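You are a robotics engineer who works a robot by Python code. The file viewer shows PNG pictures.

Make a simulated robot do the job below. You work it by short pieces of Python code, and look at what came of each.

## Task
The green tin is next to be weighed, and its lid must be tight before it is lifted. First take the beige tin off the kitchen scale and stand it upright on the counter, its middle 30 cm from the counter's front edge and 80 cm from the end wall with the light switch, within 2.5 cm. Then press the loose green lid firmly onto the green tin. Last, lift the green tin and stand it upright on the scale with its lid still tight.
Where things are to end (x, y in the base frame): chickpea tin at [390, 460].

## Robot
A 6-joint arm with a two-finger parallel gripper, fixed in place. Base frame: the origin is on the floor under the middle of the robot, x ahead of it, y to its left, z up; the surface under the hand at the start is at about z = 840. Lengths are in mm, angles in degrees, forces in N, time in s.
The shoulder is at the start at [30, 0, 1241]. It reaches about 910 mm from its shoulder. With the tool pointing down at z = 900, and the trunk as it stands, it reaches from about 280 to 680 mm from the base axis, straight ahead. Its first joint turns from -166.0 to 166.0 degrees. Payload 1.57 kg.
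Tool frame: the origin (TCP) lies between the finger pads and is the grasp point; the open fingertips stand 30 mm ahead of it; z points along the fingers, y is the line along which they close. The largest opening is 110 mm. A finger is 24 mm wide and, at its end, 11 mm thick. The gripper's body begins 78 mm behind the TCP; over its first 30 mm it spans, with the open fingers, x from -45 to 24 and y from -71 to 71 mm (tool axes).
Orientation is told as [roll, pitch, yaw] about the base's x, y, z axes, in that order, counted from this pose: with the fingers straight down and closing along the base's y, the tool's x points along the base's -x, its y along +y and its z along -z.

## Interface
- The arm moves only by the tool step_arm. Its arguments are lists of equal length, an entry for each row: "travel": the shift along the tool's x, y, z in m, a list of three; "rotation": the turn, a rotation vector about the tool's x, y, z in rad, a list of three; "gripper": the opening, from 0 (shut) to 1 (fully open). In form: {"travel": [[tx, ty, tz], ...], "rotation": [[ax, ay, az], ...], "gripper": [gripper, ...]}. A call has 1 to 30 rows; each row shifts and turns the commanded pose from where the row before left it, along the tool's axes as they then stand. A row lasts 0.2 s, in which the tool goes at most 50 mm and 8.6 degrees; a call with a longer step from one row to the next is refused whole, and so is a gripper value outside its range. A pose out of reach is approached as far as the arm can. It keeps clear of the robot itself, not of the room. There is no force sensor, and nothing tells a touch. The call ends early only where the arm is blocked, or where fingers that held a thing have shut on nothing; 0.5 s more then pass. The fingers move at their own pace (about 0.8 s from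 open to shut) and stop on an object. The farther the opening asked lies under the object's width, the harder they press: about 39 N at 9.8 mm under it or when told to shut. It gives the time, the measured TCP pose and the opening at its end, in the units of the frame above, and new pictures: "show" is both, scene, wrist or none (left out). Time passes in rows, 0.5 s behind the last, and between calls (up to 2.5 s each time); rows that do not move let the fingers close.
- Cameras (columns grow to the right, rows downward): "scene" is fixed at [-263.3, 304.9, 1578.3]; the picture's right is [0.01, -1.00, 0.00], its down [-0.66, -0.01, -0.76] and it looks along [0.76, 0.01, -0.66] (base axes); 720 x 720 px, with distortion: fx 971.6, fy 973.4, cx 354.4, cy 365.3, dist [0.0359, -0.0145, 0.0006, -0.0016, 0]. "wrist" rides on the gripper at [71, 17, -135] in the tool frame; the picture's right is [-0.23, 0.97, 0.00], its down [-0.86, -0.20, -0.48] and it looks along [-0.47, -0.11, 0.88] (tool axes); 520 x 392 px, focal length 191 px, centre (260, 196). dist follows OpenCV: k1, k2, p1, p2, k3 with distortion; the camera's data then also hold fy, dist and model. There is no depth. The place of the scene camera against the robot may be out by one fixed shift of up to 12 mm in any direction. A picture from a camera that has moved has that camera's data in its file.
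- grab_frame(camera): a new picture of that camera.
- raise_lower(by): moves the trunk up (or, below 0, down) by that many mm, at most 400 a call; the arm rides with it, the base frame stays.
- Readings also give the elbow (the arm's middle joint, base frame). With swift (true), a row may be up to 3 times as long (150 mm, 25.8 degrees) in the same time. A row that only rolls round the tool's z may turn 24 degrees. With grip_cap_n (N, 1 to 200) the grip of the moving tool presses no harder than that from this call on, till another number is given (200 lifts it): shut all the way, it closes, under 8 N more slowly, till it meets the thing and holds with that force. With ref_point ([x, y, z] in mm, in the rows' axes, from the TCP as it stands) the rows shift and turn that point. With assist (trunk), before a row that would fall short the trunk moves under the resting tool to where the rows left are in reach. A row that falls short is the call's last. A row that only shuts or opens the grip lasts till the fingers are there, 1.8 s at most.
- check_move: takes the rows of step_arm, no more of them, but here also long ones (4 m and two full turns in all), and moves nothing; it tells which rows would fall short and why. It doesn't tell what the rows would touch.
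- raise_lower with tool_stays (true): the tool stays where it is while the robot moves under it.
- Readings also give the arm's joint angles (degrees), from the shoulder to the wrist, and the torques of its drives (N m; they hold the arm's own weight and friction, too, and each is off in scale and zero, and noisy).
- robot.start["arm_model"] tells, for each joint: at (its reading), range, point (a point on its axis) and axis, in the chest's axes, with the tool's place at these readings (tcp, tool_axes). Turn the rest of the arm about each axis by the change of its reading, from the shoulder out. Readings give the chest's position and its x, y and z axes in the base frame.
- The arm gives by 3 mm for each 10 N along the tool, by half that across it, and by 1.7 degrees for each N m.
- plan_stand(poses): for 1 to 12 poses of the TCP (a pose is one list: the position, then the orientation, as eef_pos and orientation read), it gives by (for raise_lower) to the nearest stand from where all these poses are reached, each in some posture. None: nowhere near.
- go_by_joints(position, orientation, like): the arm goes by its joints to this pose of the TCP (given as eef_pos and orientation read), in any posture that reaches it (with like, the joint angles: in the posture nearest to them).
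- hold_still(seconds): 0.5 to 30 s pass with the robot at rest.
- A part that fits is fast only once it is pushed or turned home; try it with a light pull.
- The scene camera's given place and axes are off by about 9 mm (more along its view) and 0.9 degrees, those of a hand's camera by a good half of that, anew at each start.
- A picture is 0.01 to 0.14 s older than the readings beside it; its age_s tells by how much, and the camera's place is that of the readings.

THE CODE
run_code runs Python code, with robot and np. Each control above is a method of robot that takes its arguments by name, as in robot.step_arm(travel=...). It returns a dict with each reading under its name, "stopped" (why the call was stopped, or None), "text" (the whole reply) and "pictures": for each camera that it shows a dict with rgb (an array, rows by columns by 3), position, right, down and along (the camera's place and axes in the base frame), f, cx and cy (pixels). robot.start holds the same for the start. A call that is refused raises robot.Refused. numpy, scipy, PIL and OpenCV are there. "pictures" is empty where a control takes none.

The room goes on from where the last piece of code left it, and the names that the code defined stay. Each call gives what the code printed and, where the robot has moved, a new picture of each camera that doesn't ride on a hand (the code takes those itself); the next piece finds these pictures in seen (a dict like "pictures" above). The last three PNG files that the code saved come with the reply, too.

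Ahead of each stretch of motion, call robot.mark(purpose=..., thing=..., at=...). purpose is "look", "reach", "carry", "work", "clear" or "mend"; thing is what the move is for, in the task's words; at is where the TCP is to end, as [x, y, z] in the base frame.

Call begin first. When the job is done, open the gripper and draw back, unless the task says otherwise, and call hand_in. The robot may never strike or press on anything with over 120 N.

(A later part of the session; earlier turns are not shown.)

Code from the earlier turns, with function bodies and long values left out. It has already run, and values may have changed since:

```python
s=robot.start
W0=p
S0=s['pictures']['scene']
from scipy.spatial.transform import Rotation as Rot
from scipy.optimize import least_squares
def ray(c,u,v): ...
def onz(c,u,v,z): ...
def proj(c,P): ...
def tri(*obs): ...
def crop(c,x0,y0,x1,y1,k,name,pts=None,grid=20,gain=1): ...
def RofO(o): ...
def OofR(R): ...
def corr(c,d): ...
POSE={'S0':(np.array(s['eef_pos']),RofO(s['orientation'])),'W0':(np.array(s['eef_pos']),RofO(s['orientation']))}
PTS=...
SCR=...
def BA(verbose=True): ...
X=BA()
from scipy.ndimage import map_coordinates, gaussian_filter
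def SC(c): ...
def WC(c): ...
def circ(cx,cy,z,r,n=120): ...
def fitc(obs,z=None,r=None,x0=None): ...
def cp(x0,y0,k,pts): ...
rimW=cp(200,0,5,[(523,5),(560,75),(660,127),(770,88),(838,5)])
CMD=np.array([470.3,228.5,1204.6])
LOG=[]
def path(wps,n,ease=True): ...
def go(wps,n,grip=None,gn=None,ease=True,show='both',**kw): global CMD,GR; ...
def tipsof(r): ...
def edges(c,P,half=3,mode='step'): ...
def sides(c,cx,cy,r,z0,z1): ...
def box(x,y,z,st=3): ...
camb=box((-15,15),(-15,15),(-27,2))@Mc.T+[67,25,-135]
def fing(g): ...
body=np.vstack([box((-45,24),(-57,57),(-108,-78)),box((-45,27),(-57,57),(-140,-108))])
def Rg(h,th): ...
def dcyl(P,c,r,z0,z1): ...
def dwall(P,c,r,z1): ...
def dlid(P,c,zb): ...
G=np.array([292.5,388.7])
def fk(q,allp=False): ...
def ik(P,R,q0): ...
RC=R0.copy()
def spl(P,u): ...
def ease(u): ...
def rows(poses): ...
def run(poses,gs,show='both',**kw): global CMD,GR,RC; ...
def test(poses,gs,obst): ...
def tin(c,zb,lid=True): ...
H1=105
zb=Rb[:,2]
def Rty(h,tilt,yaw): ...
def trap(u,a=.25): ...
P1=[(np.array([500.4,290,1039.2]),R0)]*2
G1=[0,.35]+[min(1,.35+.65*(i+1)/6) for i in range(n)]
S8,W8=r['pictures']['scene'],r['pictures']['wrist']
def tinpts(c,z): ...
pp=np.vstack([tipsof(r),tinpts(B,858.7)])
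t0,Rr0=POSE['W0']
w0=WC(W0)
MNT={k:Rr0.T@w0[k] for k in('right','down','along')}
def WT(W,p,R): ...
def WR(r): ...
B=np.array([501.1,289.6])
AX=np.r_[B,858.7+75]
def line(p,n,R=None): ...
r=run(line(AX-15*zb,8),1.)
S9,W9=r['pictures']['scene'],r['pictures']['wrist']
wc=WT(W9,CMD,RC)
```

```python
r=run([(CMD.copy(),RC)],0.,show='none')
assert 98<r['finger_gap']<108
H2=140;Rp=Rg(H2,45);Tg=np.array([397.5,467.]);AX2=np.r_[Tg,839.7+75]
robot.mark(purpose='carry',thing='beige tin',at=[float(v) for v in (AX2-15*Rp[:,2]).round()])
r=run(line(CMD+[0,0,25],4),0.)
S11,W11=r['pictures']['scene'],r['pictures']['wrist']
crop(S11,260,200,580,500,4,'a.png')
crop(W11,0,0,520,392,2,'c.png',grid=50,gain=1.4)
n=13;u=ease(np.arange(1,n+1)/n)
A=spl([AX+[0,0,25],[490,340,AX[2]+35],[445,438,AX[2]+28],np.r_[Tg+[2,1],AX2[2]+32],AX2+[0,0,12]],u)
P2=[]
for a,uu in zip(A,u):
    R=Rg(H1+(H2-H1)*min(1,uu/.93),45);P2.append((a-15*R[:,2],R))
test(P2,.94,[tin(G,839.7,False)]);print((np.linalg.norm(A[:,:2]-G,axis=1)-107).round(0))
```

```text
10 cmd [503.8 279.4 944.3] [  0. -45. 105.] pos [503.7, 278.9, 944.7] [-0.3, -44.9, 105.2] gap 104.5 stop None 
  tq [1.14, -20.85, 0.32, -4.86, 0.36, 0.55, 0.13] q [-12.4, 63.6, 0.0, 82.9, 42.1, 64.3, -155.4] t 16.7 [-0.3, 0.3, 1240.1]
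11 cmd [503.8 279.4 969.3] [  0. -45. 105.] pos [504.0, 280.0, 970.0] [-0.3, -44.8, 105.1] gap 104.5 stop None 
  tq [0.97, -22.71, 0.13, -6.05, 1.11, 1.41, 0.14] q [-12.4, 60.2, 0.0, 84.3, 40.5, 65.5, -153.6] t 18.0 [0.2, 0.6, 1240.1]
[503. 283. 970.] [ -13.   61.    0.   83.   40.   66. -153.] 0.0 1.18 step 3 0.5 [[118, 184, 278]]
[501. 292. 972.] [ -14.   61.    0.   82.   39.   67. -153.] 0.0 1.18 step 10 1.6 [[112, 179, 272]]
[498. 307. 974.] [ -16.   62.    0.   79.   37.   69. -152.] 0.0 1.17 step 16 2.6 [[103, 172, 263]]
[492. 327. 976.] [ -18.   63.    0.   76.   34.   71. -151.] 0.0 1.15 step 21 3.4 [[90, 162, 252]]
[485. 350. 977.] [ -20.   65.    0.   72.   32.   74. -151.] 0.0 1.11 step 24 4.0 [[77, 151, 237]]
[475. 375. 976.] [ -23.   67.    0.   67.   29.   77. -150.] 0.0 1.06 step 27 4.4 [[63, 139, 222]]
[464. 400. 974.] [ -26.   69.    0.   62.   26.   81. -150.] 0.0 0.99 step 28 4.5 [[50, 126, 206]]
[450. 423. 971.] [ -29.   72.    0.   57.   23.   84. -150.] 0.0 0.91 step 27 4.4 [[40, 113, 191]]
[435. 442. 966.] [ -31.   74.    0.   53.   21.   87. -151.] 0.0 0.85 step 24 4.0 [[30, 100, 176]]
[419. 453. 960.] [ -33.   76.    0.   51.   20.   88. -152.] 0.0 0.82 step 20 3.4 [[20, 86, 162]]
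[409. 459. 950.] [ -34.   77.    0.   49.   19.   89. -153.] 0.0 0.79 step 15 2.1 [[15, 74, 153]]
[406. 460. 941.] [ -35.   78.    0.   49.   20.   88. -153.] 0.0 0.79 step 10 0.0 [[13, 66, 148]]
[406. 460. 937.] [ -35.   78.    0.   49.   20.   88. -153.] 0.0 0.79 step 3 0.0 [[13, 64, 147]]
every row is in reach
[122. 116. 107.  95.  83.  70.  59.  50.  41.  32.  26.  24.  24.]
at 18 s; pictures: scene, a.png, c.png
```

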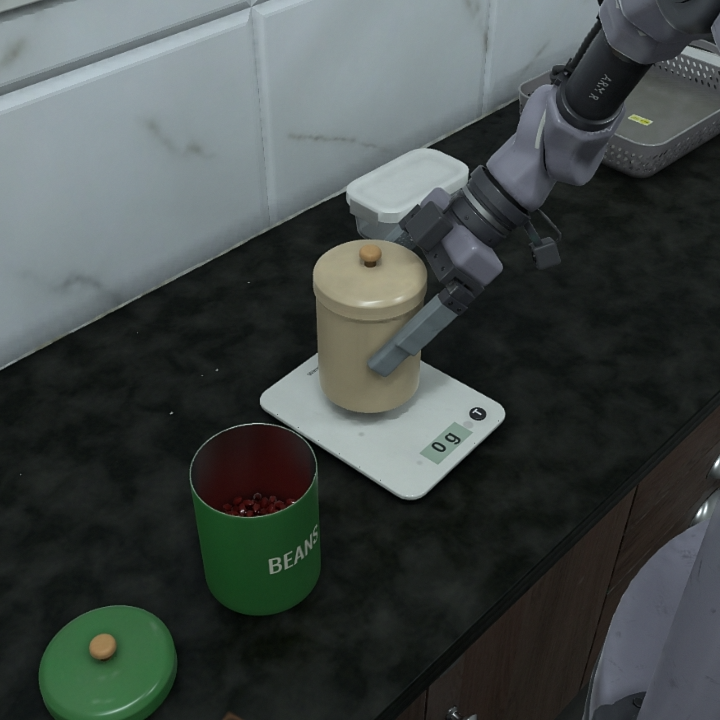

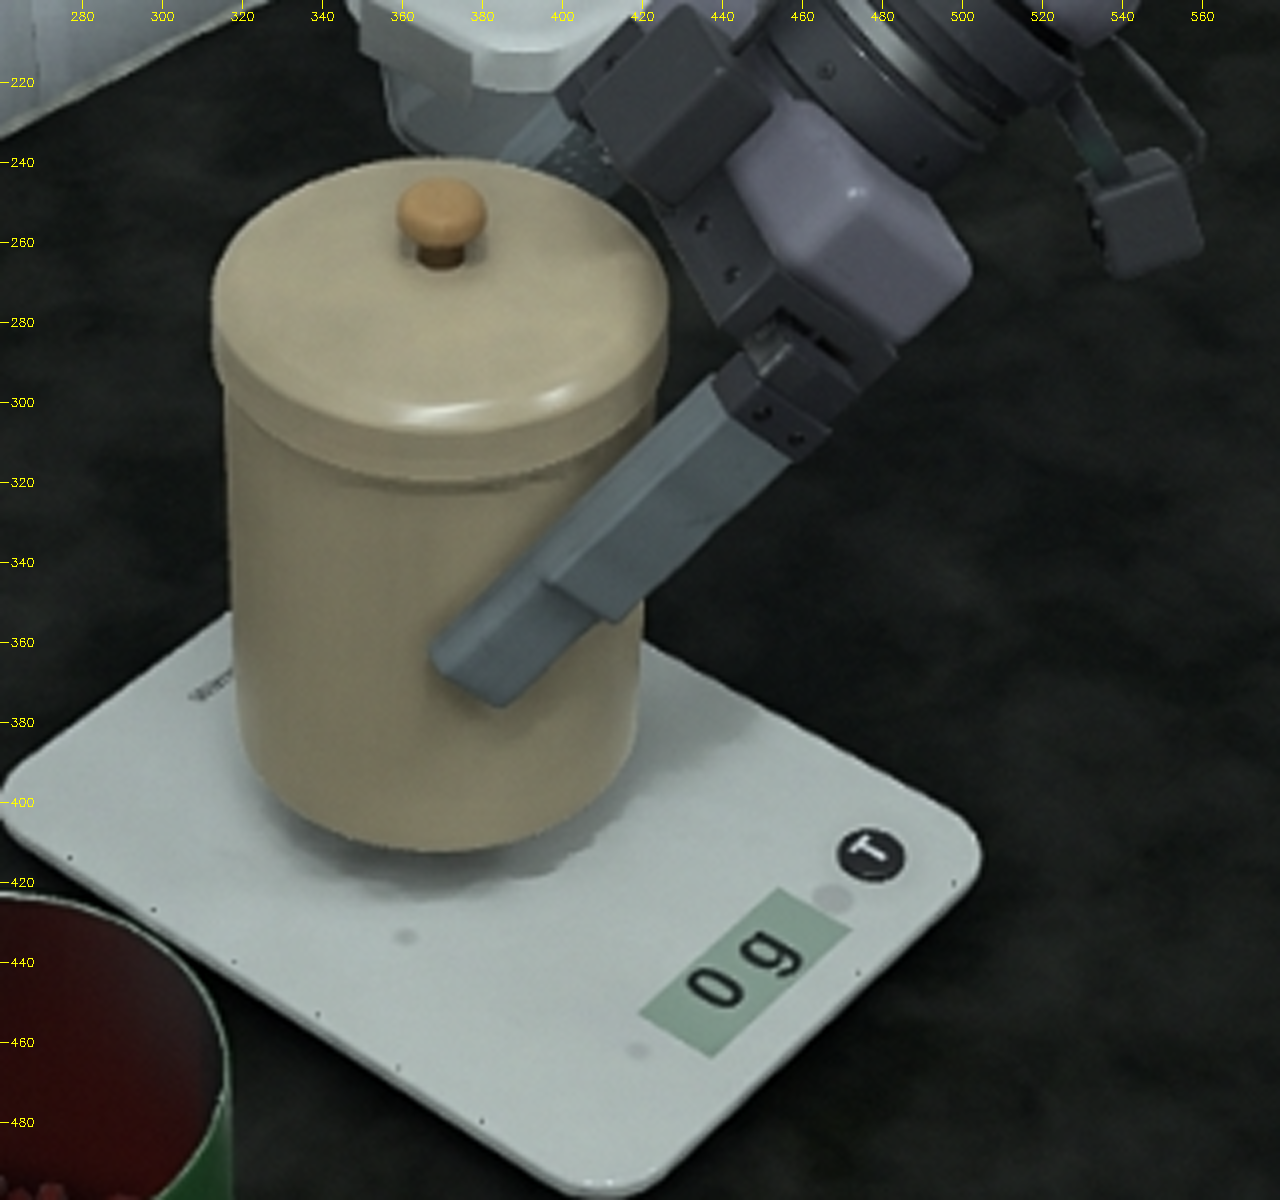

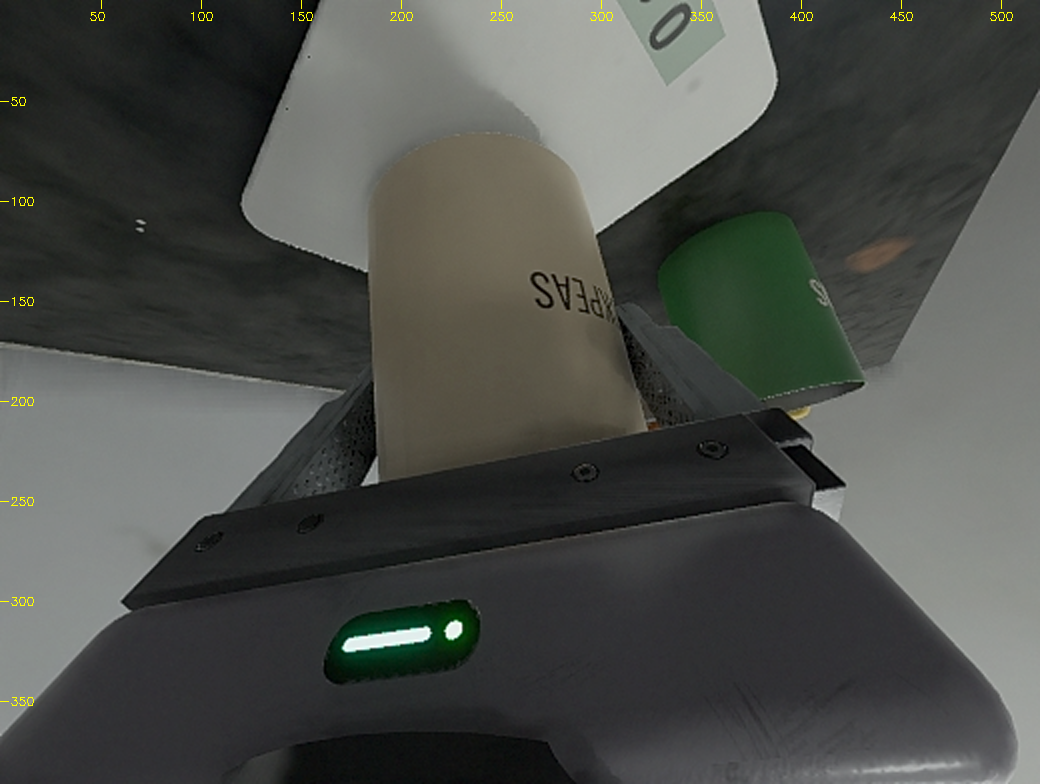

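```python
r=run(P2,0.)
S12,W12=r['pictures']['scene'],r['pictures']['wrist']
pp=np.vstack([tipsof(r),tinpts(Tg,851.7)])
crop(SC(S12),100,260,420,580,4,'a.png',proj(SC(S12),pp))
crop(W12,0,0,520,392,2,'c.png',proj(WR(r),np.vstack([circ(*G,840,51.5),circ(*G,974.5,52.6),X[18:].reshape(-1,3)[:3]])),grid=50,gain=1.4)
```

```text
12 cmd [405.6 460.2 937.3] [  0. -45. 140.] pos [406.6, 461.3, 937.9] [-0.1, -45.0, 140.1] gap 104.5 stop None 
  tq [0.97, -26.51, 0.41, -7.02, 1.41, 1.35, 0.16] q [-34.6, 78.4, 0.0, 49.4, 19.8, 87.3, -152.9] t 21.0 [0.2, 0.7, 1240.1]
at 21 s; pictures: scene, a.png, c.png
```

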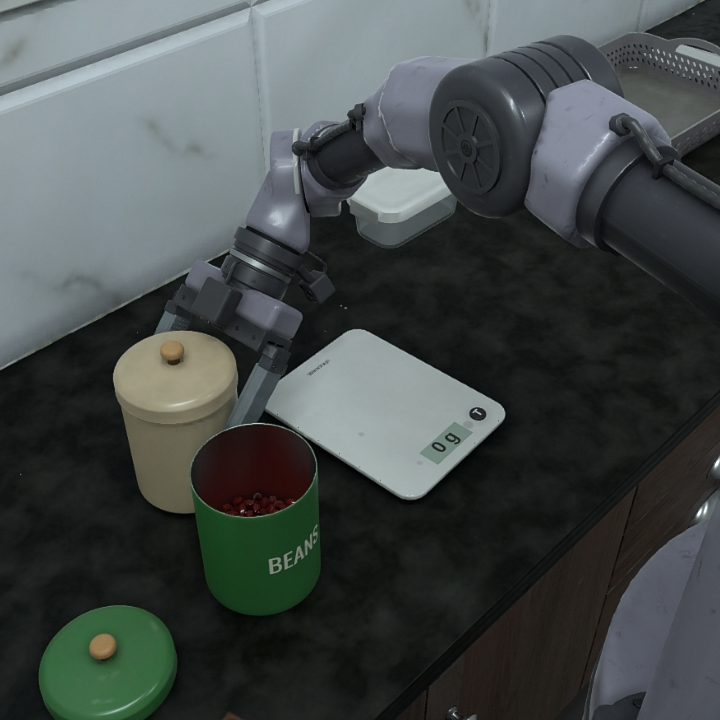

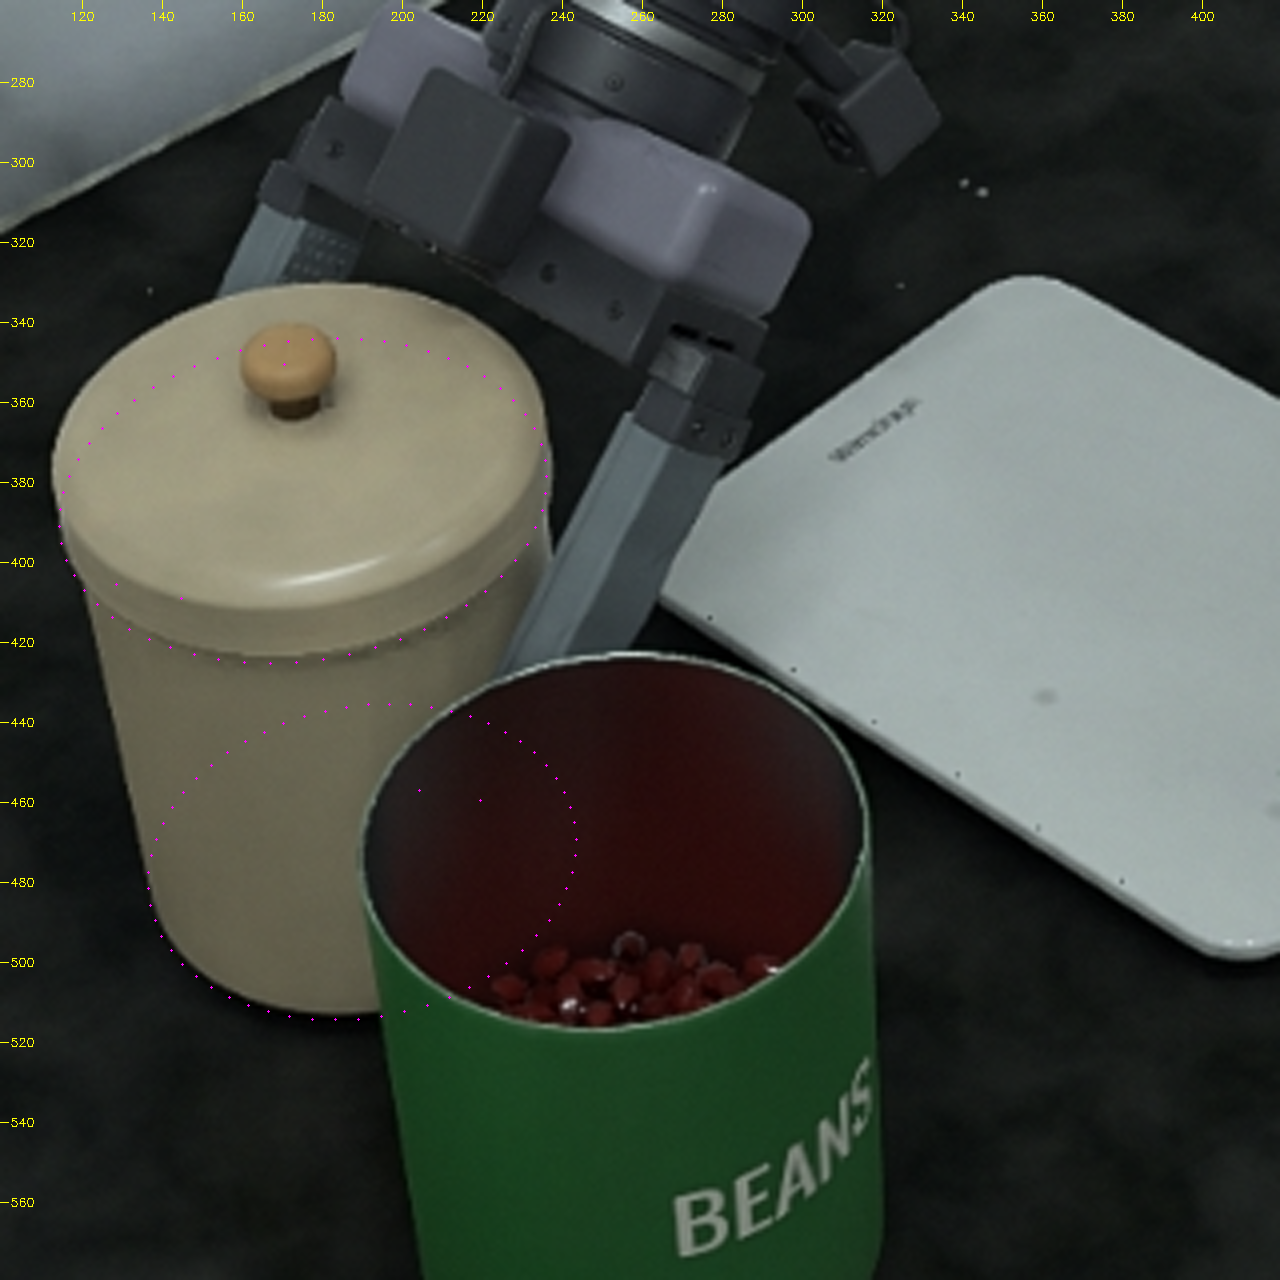

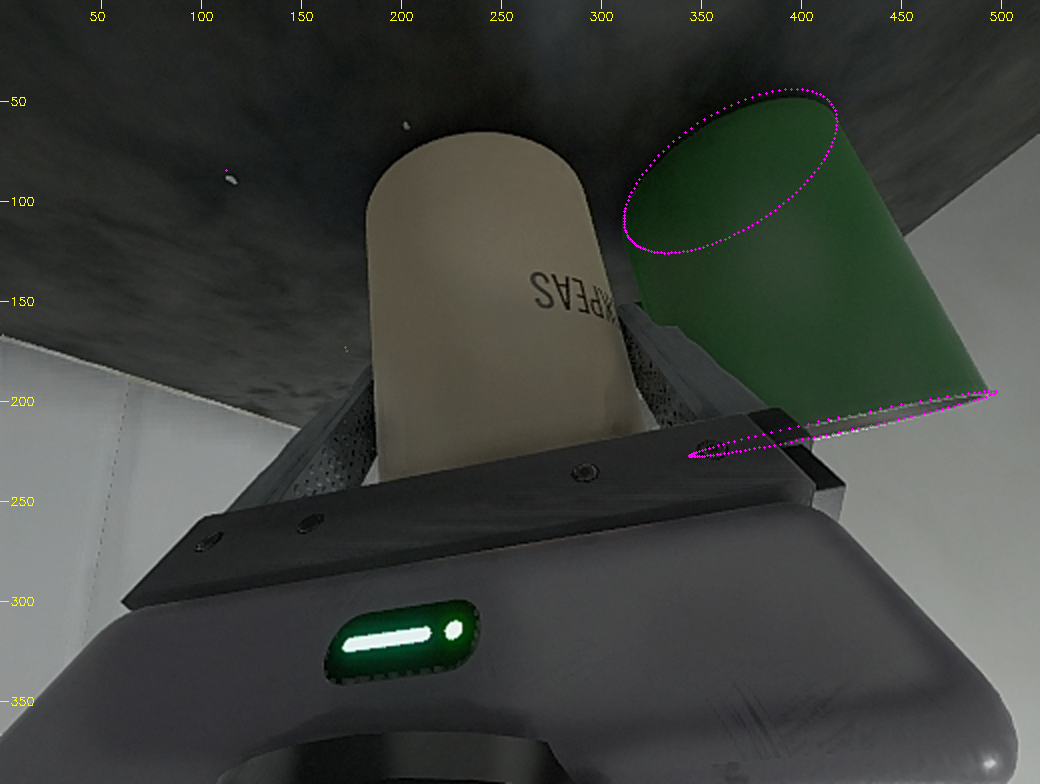

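```python
def blob(c,uv,rad=7,sgn=1):
    im=gaussian_filter(c['rgb'].astype(float).mean(2),.6)*sgn;u,v=int(round(uv[0])),int(round(uv[1]))
    if not(rad+4<=u<im.shape[1]-rad-4 and rad+4<=v<im.shape[0]-rad-4):return None
    w=im[v-rad:v+rad+1,u-rad:u+rad+1];j,i=np.unravel_index(w.argmax(),w.shape);u+=i-rad;v+=j-rad
    bg=np.median(w);w=im[v-3:v+4,u-3:u+4]-bg;pk=w.max();w=np.maximum(w-pk*.4,0)
    if pk<15 or (w>0).sum()>32:return None
    yy,xx=np.mgrid[-3:4,-3:4];return (round(u+(w*xx).sum()/w.sum(),1),round(v+(w*yy).sum()/w.sum(),1))
VIEWS={'W0':(W0,np.array(s['eef_pos']),RofO(s['orientation']))}
for k,i in (('W1',0),('W2',2),('W8',8),('W9',9),('W11',11),('W12',12)):
    rr=LOG[i][1];VIEWS[k]=(rr['pictures']['wrist'],np.array(rr['eef_pos']),RofO(rr['orientation']))
SP={}
for n,S,uv in (('sp1',S0,(171,412.5)),('sp2',S0,(216.7,369.7)),('sp3',S0,(20,474)),('sp4',S0,(248.5,282)),('sp5',S0,(202,375))):
    e=blob(S,uv,3);P=onz(SC(S),*e,842);ob=[('S',*e)]
    for k,v in VIEWS.items():
        p=proj(WT(*v),P)[0];b=blob(v[0],p,5)
        if b: ob.append((k,*b));print(n,k,b,(np.array(b)-p).round(1))
    SP[n]=ob
crop(W8,250,0,370,100,9,'a.png',grid=10)
crop(W11,290,0,410,100,9,'b.png',grid=10)
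```

```text
sp1 W0 (np.float64(369.9), np.float64(107.7)) [-0.2  0.5]
sp1 W1 (np.float64(372.9), np.float64(104.1)) [0.1 0.2]
sp1 W2 (np.float64(383.8), np.float64(103.9)) [0.6 0.2]
sp1 W12 (np.float64(115.0), np.float64(89.2)) [0.  2.7]
sp2 W0 (np.float64(352.2), np.float64(141.0)) [-0.2  0.8]
sp2 W1 (np.float64(349.3), np.float64(148.4)) [0.4 0.1]
sp2 W2 (np.float64(356.8), np.float64(152.3)) [0.8 0.4]
sp3 W0 (np.float64(440.0), np.float64(46.3)) [-0.2  1.1]
sp3 W1 (np.float64(474.0), np.float64(14.7)) [-0.3  0.7]
sp3 W8 (np.float64(276.1), np.float64(187.0)) [5.4 5. ]
sp3 W12 (np.float64(173.0), np.float64(175.0)) [-0.7  1.1]
sp4 W2 (np.float64(350.3), np.float64(233.9)) [5.5 7.2]
sp4 W8 (np.float64(130.0), np.float64(163.0)) [0.8 1. ]
sp4 W9 (np.float64(96.0), np.float64(182.0)) [1.7 0.2]
sp5 W1 (np.float64(350.0), np.float64(148.4)) [-7.3  6.6]
sp5 W2 (np.float64(366.0), np.float64(145.0)) [0.7 0.2]
at 21 s; pictures: a.png, b.png
```

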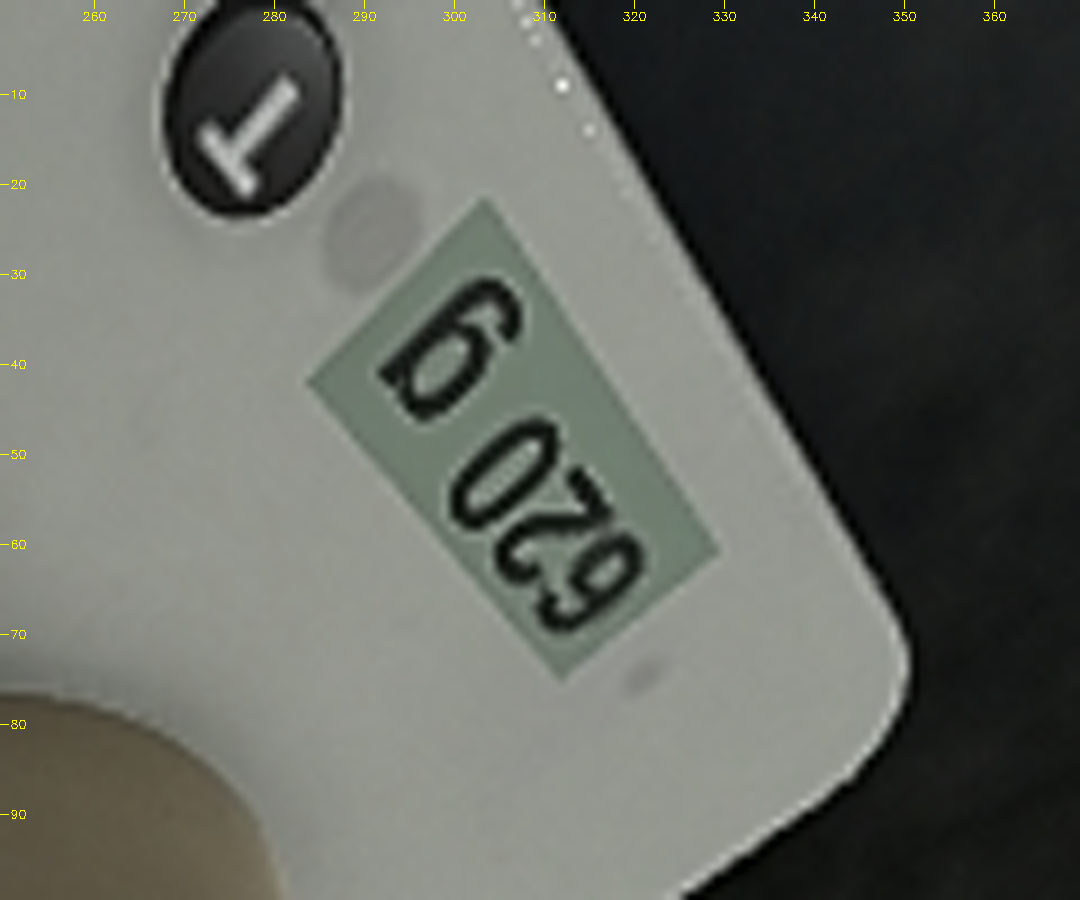

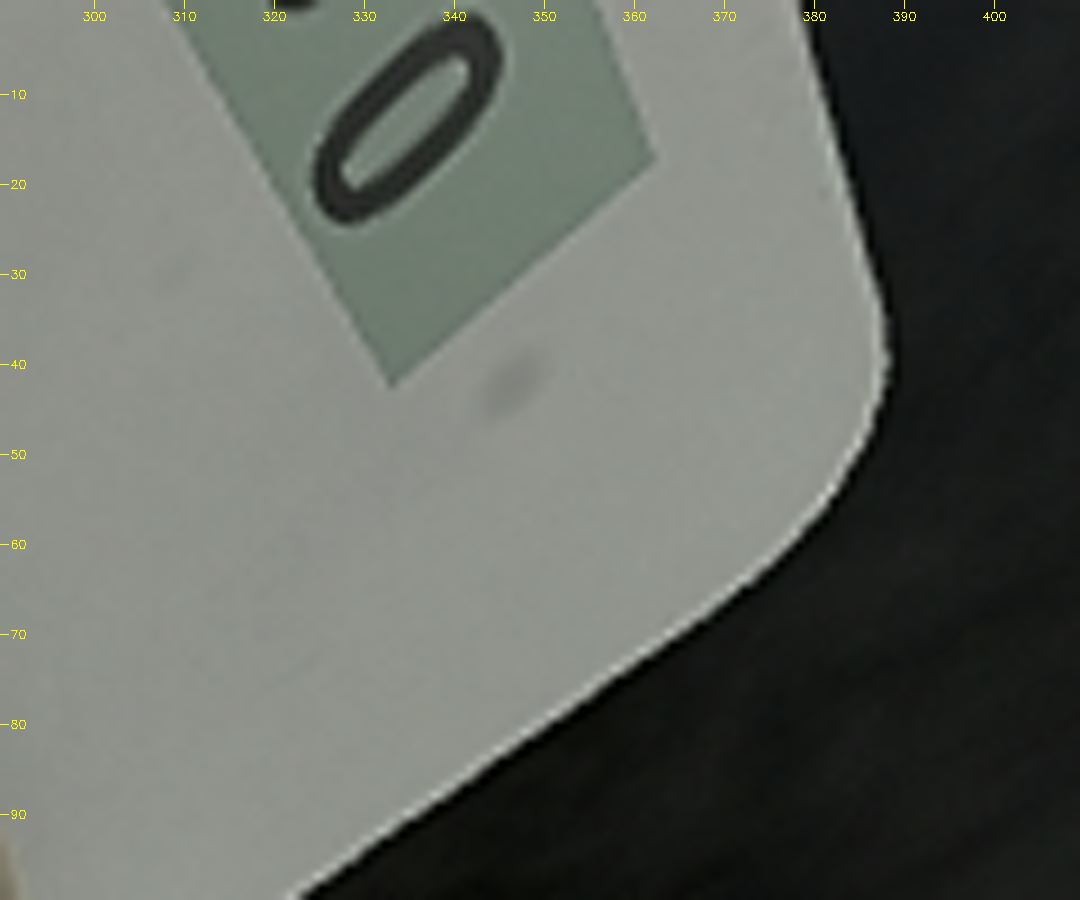

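```python
PT={n:(g,[('S' if c=='S0' else c,u,v) for c,u,v in ob]) for n,(g,ob) in PTS.items() if n!='T'}
bad={('sp3','W8'),('sp4','W2'),('sp5','W1')}
for n,ob in SP.items(): PT[n]=('ctr',[o for o in ob if (n,o[0]) not in bad])
def add(view,d):
    for n,uv in d.items(): PT[n][1].append((view,*uv))
add('W1',dict(d1=(201.2,129.2),d2=(188,123),d3=(199.3,87.4),d4=(213.4,94.7),m1=(210.6,86),m2=(252,103.8),knobB=(252.3,169)))
add('W2',dict(d1=(195,131.8),d2=(180.3,124.9),d3=(192,85),d4=(207.8,93.5),m1=(204.9,83.9),m2=(250.8,103.6)))
add('W8',dict(d1=(283.3,42),d2=(303.5,21.2),d3=(329.7,60.7),d4=(311.8,75.5),m1=(321,74.7)))
add('W11',dict(d3=(362.5,17.2),d4=(333,42.8),m1=(346.5,42.3)))
TW=[([12,-55,30],191.3,179.5),([-12,-55,30],200.5,200.5),([12,55,30],308.5,152.7),([-12,55,30],310.5,176.5),([12,-24.6,30],221.5,172),([12,24.6,30],274.3,160.3)]
TS=[('W0',[12,55,30],379.8,151.2),('W0',[12,-55,30],514,151.2),('W0',[-12,-55,30],510.7,137),('W1',[12,24.6,30],344.7,262.6),('W1',[12,-24.6,30],397.4,262.9),
 ('W8',[12,-55,30],415.3,264.3),('W8',[-12,-55,30],399.8,253),('W8',[-12,55,30],435.3,319.3),('W8',[12,65.5,30],454.2,335.8),('W9',[-12,55,30],367.5,384.3),('W9',[12,65.5,30],385.2,397.8),('W11',[-12,52.3,30],366.7,363.3),('W11',[12,62.8,30],384.3,376.7)]
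mnt0=dict(W0,position=np.array([71,17,-135.]),right=np.array([-.2265,.974,0]),down=np.array([-.856,-.199,-.478]),along=np.array([-.466,-.108,.878]))
def BA2():
    global X,MNT,PE,PW
    names=list(PT);vs=list(VIEWS)
    x0=list(X[:18])+[0]*6*len(vs)
    for n in names: x0+=list(tri(*[(SC(S0) if c=='S' else WT(*VIEWS[c]),u,v) for c,u,v in PT[n][1]])[0])
    k0=18+6*len(vs)
    def unpack(x):
        m=corr(mnt0,x[6:12]);C={'S':corr(S0,x[:6])};pe={}
        for i,k in enumerate(vs):
            W,p,R=VIEWS[k];d=x[18+6*i:24+6*i];p=p+d[:3];R=Rot.from_rotvec(np.radians(d[3:])).as_matrix()@R;pe[k]=(p,R)
            C[k]=dict(m,position=p+R@m['position'],right=R@m['right'],down=R@m['down'],along=R@m['along'])
        return m,C,pe
    def res(x):
        m,C,pe=unpack(x)
        r=list(x[:3]/[7,7,10])+list(x[3:6]/.6)+list(x[6:9]/5)+list(x[9:12]/.5)+[(x[12]-840)/5]+list(x[18:k0]/np.tile([.6]*3+[.2]*3,len(vs)))
        for i,n in enumerate(names):
            gr,ob=PT[n];P=x[k0+3*i:k0+3+3*i]
            if gr=='ctr': r.append((P[2]-x[12]-.8)/.5)
            if gr=='scl': r.append((P[2]-x[13])/.3)
            for c,u,v in ob: r+=list((proj(C[c],P)[0]-[u,v])/.4)
        for p,u,v in TW: r+=list((proj(m,p)[0]-[u,v])/.8)
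        for k,p,u,v in TS: r+=list((proj(C['S'],pe[k][0]+pe[k][1]@p)[0]-[u,v])/.8)
        for c,i,u,v in SCR:
            p=[x[14],[x[16],x[17],-x[17],-x[16]][i],x[15]]
            r+=list((proj(C['S'],pe['W0'][0]+pe['W0'][1]@p)[0]-[u,v])/.7) if c=='S0' else list(proj(m,p)[0]-[u,v])
        return np.array(r)
    o=least_squares(res,x0,loss='soft_l1',f_scale=2,x_scale='jac');x=o.x
    sd=np.sqrt(np.diag(np.linalg.inv(o.jac.T@o.jac)))
    print('cost',o.cost,len(o.fun),np.abs(o.fun).max());print(x[:18].round(2));print(sd[:18].round(2));print(x[18:k0].reshape(-1,6).round(2))
    PW={n:x[k0+3*i:k0+3+3*i] for i,n in enumerate(names)};print({n:list(map(float,v.round(1))) for n,v in PW.items()})
    X=x;MNT,_,PE=unpack(x)
BA2()
def V(k): return WT(VIEWS[k][0],*PE[k])
rs=edges(SC(S0),circ(*G,974.5,52.4,80),3,'ridge')
print('rim',fitc([(SC(S0),rs),(V('W0'),rimW*4)],x0=[292,388,974,52]))
for k in ('W11','W12','W9'):
    print(k,sides(V(k),*G,52.4,860,890),sides(V(k),*G,52.4,930,965))
print(sides(SC(S0),*G,52.4,860,890),sides(SC(S0),*G,52.4,930,965))
```

```text
cost 25.103395813687328 226 2.966799627773753
[ -0.43   0.52   8.33  -0.52   0.32   0.37   7.86   2.79  -0.15   0.22   0.03   0.31 840.48 858.97  23.69 -87.    45.63  25.02]
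[2.71 2.38 2.41 0.14 0.16 0.11 0.41 0.64 0.59 0.16 0.13 0.13 1.07 0.65 0.7  0.54 0.36 0.26]
[[-0.05  0.13 -0.04  0.12  0.01  0.08]
 [ 0.12  0.12  0.4   0.02  0.02 -0.03]
 [-0.01  0.01 -0.24 -0.01  0.01 -0.01]
 [ 0.05 -0.12  0.08 -0.11  0.03  0.13]
 [-0.04  0.06 -0.05  0.04 -0.11 -0.03]
 [-0.2   0.    0.09  0.05  0.04 -0.02]
 [ 0.11 -0.22 -0.23 -0.05  0.02 -0.05]]
{'sp1': [494.2, 502.8, 841.4], 'sp2': [564.0, 461.4, 841.2], 'sp3': [406.7, 641.4, 841.3], 'd1': [462.8, 201.9, 859.0], 'd2': [447.4, 183.9, 859.0], 'd3': [402.0, 223.0, 859.0], 'd4': [417.4, 241.1, 859.0], 'm1': [404.9, 241.1, 858.8], 'm2': [444.7, 298.8, 859.1], 'knobB': [499.3, 290.4, 1018.9], 'sp4': [728.5, 438.7, 841.3], 'sp5': [554.6, 477.1, 841.3]}
rim (array([291.2, 389.7, 974.9,  52.1]), np.float64(0.31))
W11 [ 53.32 -51.35] [ 52.09 -53.78]
W12 [ 51.48 -53.25] [ 51.4  -53.48]
W9 [ 53.29 -54.22] [ 52.4  -55.09]
[ 54.29 -51.63] [ 53.97 -51.8 ]
at 21 s; pictures: none, as the robot has not moved
```

```python
r=run(line(np.r_[CMD[:2]+[-1,-1.5],924.6],4),0.)
S13,W13=r['pictures']['scene'],r['pictures']['wrist']
crop(W13,0,0,520,392,2,'c.png',grid=50,gain=1.6)
```

```text
13 cmd [404.6 458.7 924.6] [  0. -45. 140.] pos [404.4, 458.6, 926.5] [-0.3, -45.0, 140.2] gap 104.5 stop None 
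  tq [1.98, -20.3, 0.4, -5.25, -0.22, 0.35, 0.13] q [-34.5, 79.5, 0.0, 49.1, 20.4, 86.5, -153.4] t 22.1 [-0.4, 0.4, 1240.2]
at 22 s; pictures: scene, c.png
```

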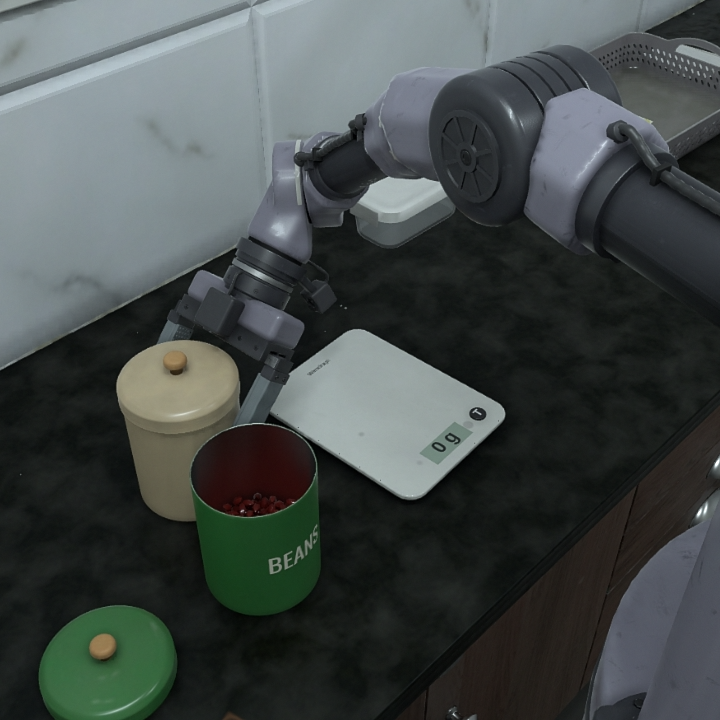

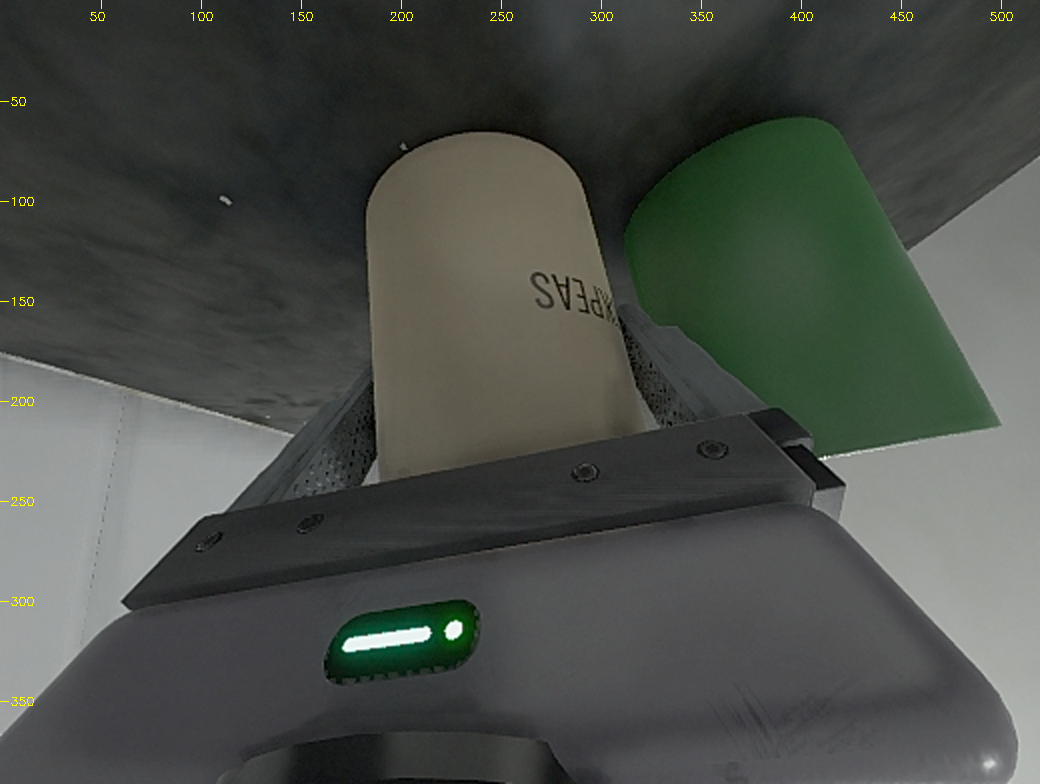

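```python
G=np.array([291.2,389.7]);TB=(CMD+15*RC[:,2])[:2];print(TB)
zp=RC[:,2];tp=CMD+[0,0,1]+30*zp
n=17;u=np.arange(1,n+1)/n
ctrl=[tp,tp-50*zp,tp-110*zp,[440,430,1052],[370,445,1056],[305,462,1050]]
sv=trap(u,.22);tip=spl(ctrl,sv)
P3=[]
for t,ss in zip(tip,sv):
    w=float(trap((ss-.25)/.75,.15));R=Rty(140,45*(1-w),140-50*w);P3.append((t-30*R[:,2],R))
G3=[1-.55*float(np.clip((ss-.55)/.45,0,1)) for ss in sv]
test(P3,G3,[tin(TB,840.5),tin(G,840.5,False)])
```

```text
[396.5 465.5]
[406. 457. 928.] [ -34.   80.    0.   49.   20.   87. -153.] 0.0 0.78 step 4 0.0 [[3, 12, 97], [9, 59, 149]]
[411. 453. 934.] [ -34.   79.    0.   48.   19.   88. -153.] 0.0 0.77 step 9 0.0 [[3, 21, 105], [11, 67, 155]]
[420. 446. 945.] [ -33.   78.    0.   48.   18.   90. -154.] 0.0 0.77 step 15 0.0 [[3, 36, 117], [15, 80, 167]]
[431. 436. 960.] [ -31.   77.    0.   47.   16.   93. -154.] 0.0 0.75 step 21 0.0 [[5, 58, 136], [23, 99, 183]]
[444. 426. 976.] [ -30.   77.    0.   45.   13.   96. -155.] 0.0 0.72 step 23 0.0 [[9, 81, 156], [34, 120, 201]]
[455. 417. 994.] [ -29.   75.    0.   45.   11.   98. -154.] 0.0 0.7 step 23 1.8 [[17, 103, 175], [45, 141, 217]]
[ 459.  413. 1017.] [ -30.   70.    0.   48.    8.   96. -145.] 0.0 0.76 step 24 6.7 [[31, 124, 189], [57, 160, 227]]
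[ 457.  415. 1042.] [ -32.   65.    0.   52.    5.   92. -135.] 0.0 0.82 step 25 8.0 [[47, 143, 203], [70, 175, 235]]
[ 448.  420. 1065.] [ -34.   59.    0.   57.    3.   89. -124.] 0.0 0.88 step 25 8.0 [[59, 157, 215], [80, 186, 240]]
[ 428.  427. 1079.] [ -38.   54.    0.   63.    0.   83. -112.] 0.0 0.97 step 25 8.0 [[62, 160, 221], [86, 189, 239]]
[ 404.  433. 1083.] [-42.  49.   0.  70.  -2.  77. -99.] 0.0 1.06 step 25 8.0 [[52, 156, 222], [85, 187, 232]]
[ 380.  440. 1084.] [-46.  46.   0.  74.  -5.  72. -85.] 0.0 1.12 step 25 8.0 [[44, 152, 220], [82, 186, 228]]
[ 355.  447. 1083.] [-51.  44.   0.  78. -10.  68. -71.] 0.0 1.16 step 25 8.0 [[43, 150, 222], [80, 185, 228]]
[ 333.  454. 1082.] [-55.  43.   0.  80. -15.  67. -58.] 0.0 1.18 step 24 7.2 [[46, 152, 227], [77, 184, 231]]
[ 317.  459. 1081.] [-58.  42.   0.  81. -17.  66. -51.] 0.0 1.19 step 16 3.1 [[54, 153, 232], [76, 183, 231]]
[ 308.  461. 1080.] [-59.  42.   0.  82. -18.  65. -49.] 0.0 1.2 step 9 0.7 [[60, 153, 235], [75, 183, 231]]
[ 305.  462. 1080.] [-59.  42.   0.  82. -18.  65. -49.] 0.0 1.2 step 3 0.0 [[62, 153, 235], [75, 182, 231]]
every row is in reach
at 22 s; pictures: scene
```

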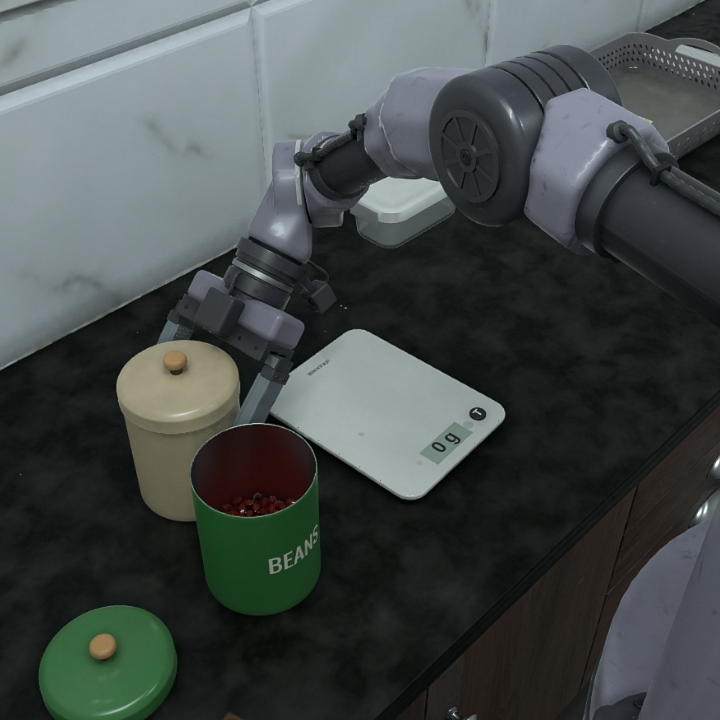

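```python
robot.mark(purpose='clear',thing='beige tin',at=[305,462,1080])
r=run([(CMD.copy(),RC)],1.,show='none')
assert r['finger_gap']>108.5
r=run(P3,G3)
S15,W15=r['pictures']['scene'],r['pictures']['wrist']
pp=np.vstack([tipsof(r),circ(*G,974.9,52.1),[[186,509,879]],tinpts(TB,840.5)])
crop(SC(S15),60,260,380,620,3,'a.png',proj(SC(S15),pp))
crop(W15,0,0,520,392,3,'c.png',proj(WR(r),pp),grid=50,gain=1.4)
```

```text
14 cmd [404.6 458.7 924.6] [  0. -45. 140.] pos [405.5, 458.2, 924.2] [-0.3, -45.0, 140.2] gap 110.1 stop None 
  tq [1.16, -22.66, 0.13, -5.41, 0.59, 0.5, 0.13] q [-34.5, 79.6, 0.0, 49.2, 20.5, 86.3, -153.5] t 22.9 [-0.3, 0.3, 1240.1]
15 cmd [ 305.  462. 1080.] [ 0.  0. 90.] pos [305.2, 461.5, 1079.6] [0.1, -0.1, 90.1] gap 50.9 stop None 
  tq [1.12, -19.02, 0.26, -6.14, -0.02, -0.08, 0.1] q [-59.2, 41.6, 0.0, 82.9, -17.5, 64.9, -48.6] t 26.8 [-0.2, 0.3, 1240.1]
at 27 s; pictures: scene, a.png, c.png
```

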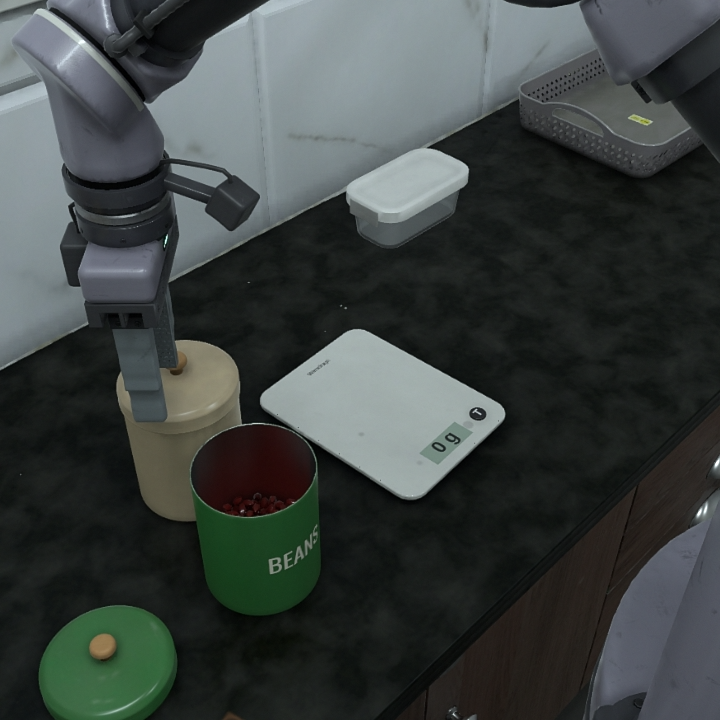

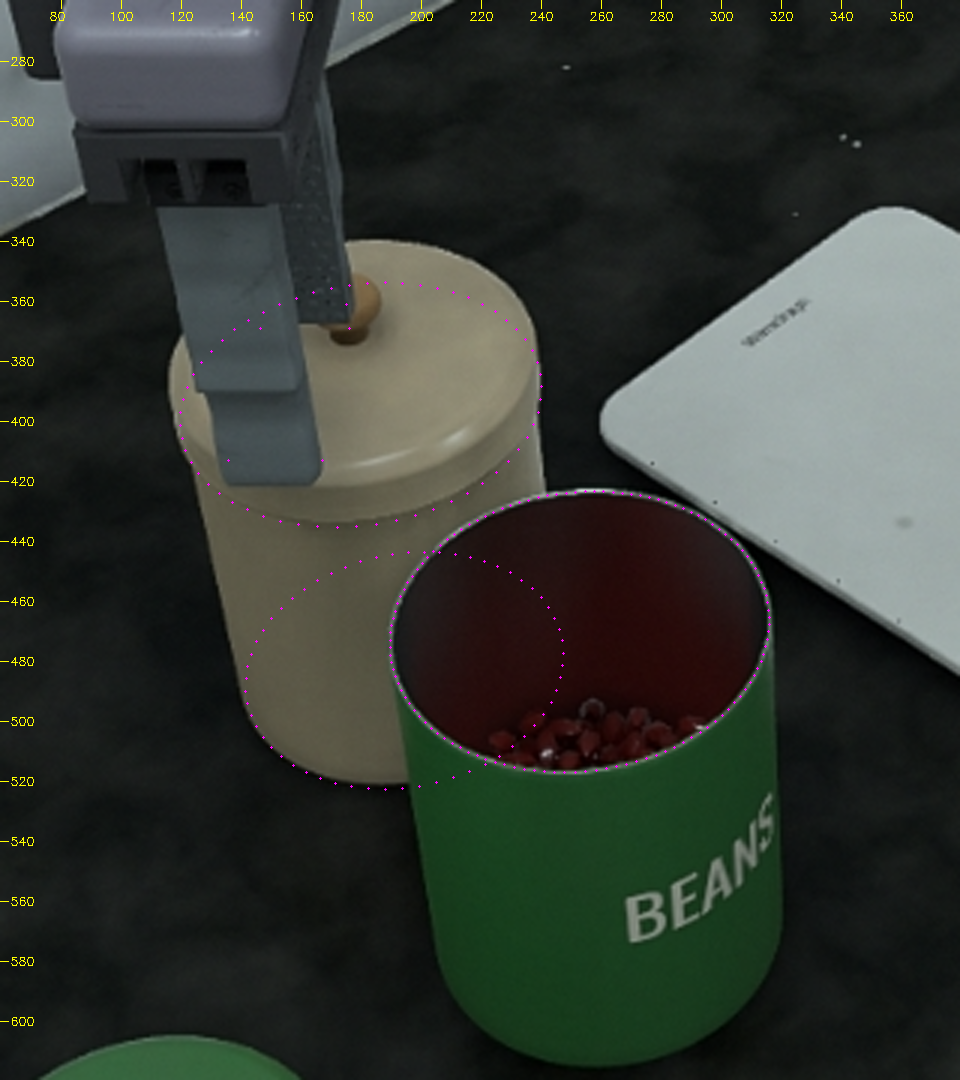

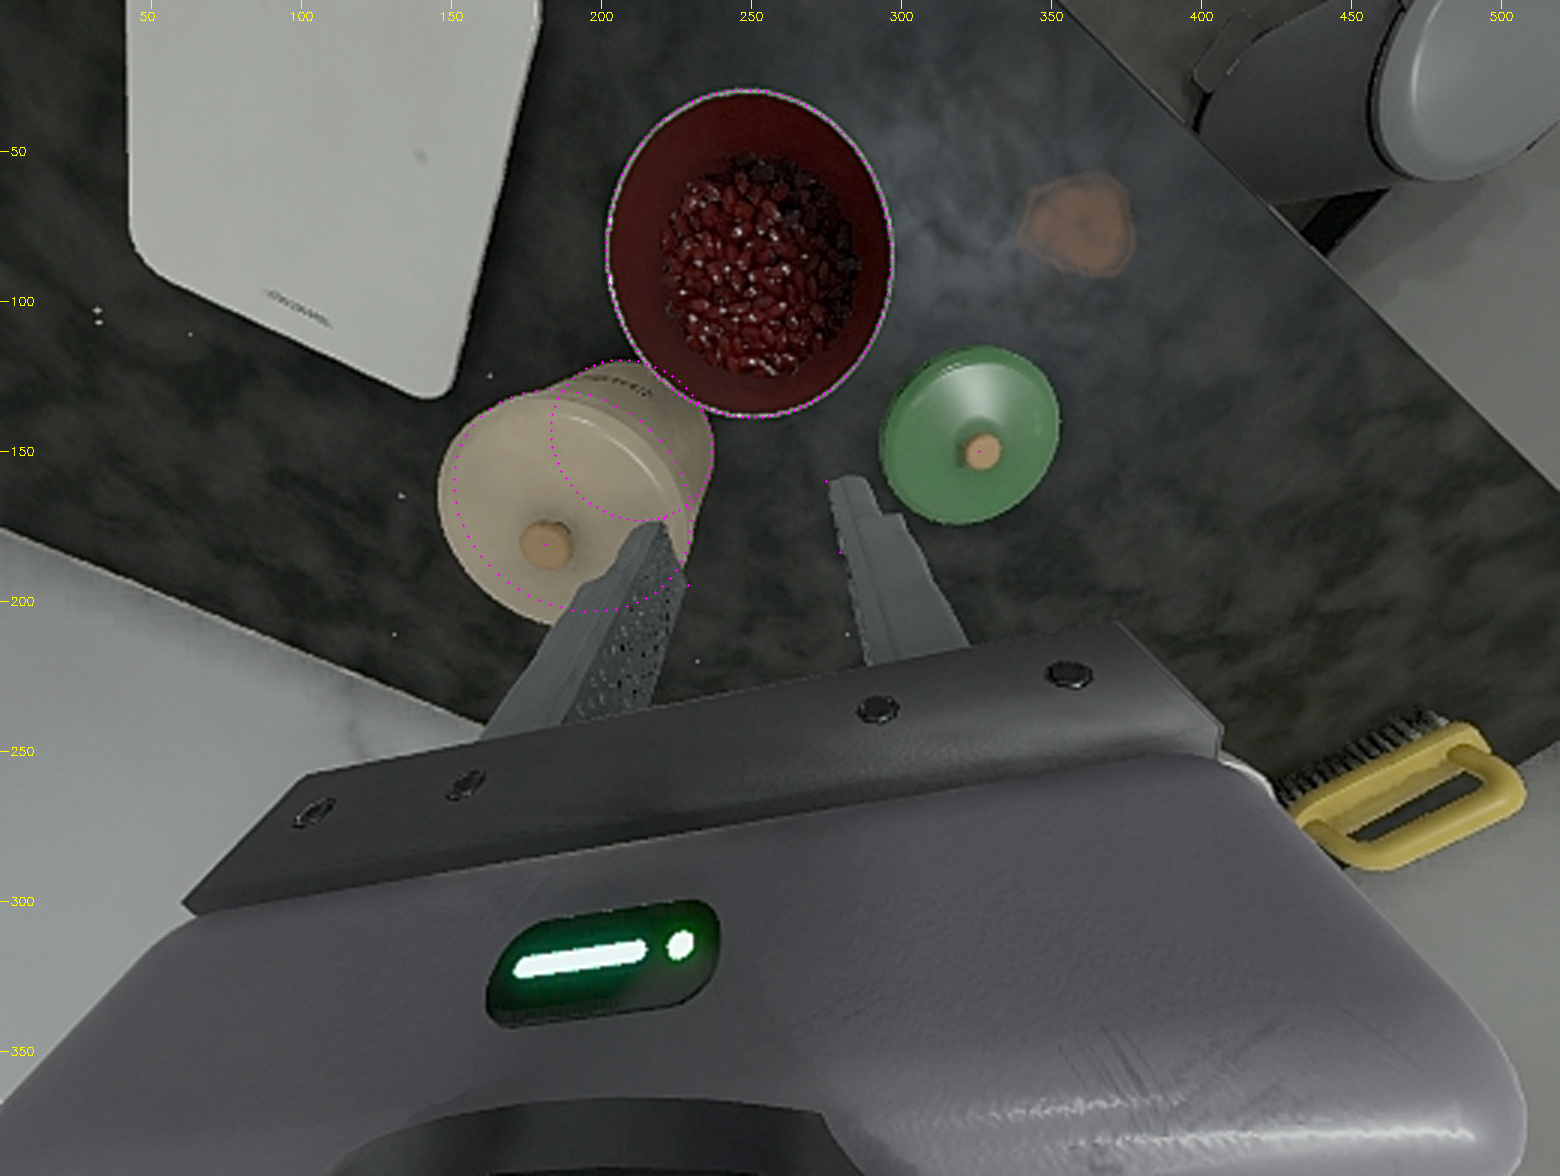

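```python
w15=WR(r)
rw=edges(w15,circ(*G,974.9,52.1,80),3,'ridge');rs=edges(SC(S15),circ(*G,974.9,52.1,80),3,'ridge')
print('rim',fitc([(SC(S15),rs),(w15,rw)],x0=[291,389,974,52]),fitc([(w15,rw)],z=974.9,x0=[291,389,974,52]))
K,e=tri((SC(S15),102.5,646),(w15,327,150.2));print(K,e)
assert np.linalg.norm(K-[186,509,879])<6
robot.mark(purpose='reach',thing='green lid',at=[float(round(K[0])),float(round(K[1])),899])
n=9
P4=[(p,RC) for p in spl([CMD,[K[0]+10,K[1]-4,1065],[K[0],K[1],985],[K[0],K[1],932]],ease(np.arange(1,n+1)/n))]
print([[round(min(o(P@R.T+p) for P in(fing(25),body,camb))) for o in(tin(TB,840.5),tin(G,840.5,False))] for p,R in P4])
r=run(P4,.4)
S16,W16=r['pictures']['scene'],r['pictures']['wrist']
pp=np.vstack([tipsof(r),[K],circ(K[0],K[1],840.5,54.6),circ(K[0],K[1],856,54.6)])
crop(SC(S16),0,500,220,720,5,'a.png',proj(SC(S16),pp))
crop(W16,180,80,320,220,8,'b.png',proj(WR(r),pp),grid=10,gain=1.3)
```

```text
rim (array([290.8, 389.8, 975.3,  52.1]), np.float64(0.27)) (array([290.8, 389.9, 974.9,  52. ]), np.float64(0.19))
[184.63790794 508.98530107 880.82272578] [np.float64(0.011114951909541348), np.float64(0.011114951909763894)]
[[66, 75], [71, 73], [81, 70], [101, 71], [119, 74], [119, 74], [117, 73], [108, 69], [106, 65]]
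16 cmd [184.6 509.  932. ] [ 0.  0. 90.] pos [184.3, 509.0, 932.2] [0.1, -0.1, 90.1] gap 44.1 stop None 
  tq [1.19, -20.38, 0.23, -4.87, -0.03, -0.13, 0.21] q [-73.0, 56.3, 0.0, 85.2, -11.5, 44.7, -28.8] t 29.0 [-0.1, 0.2, 1240.1]
at 29 s; pictures: scene, a.png, b.png
```

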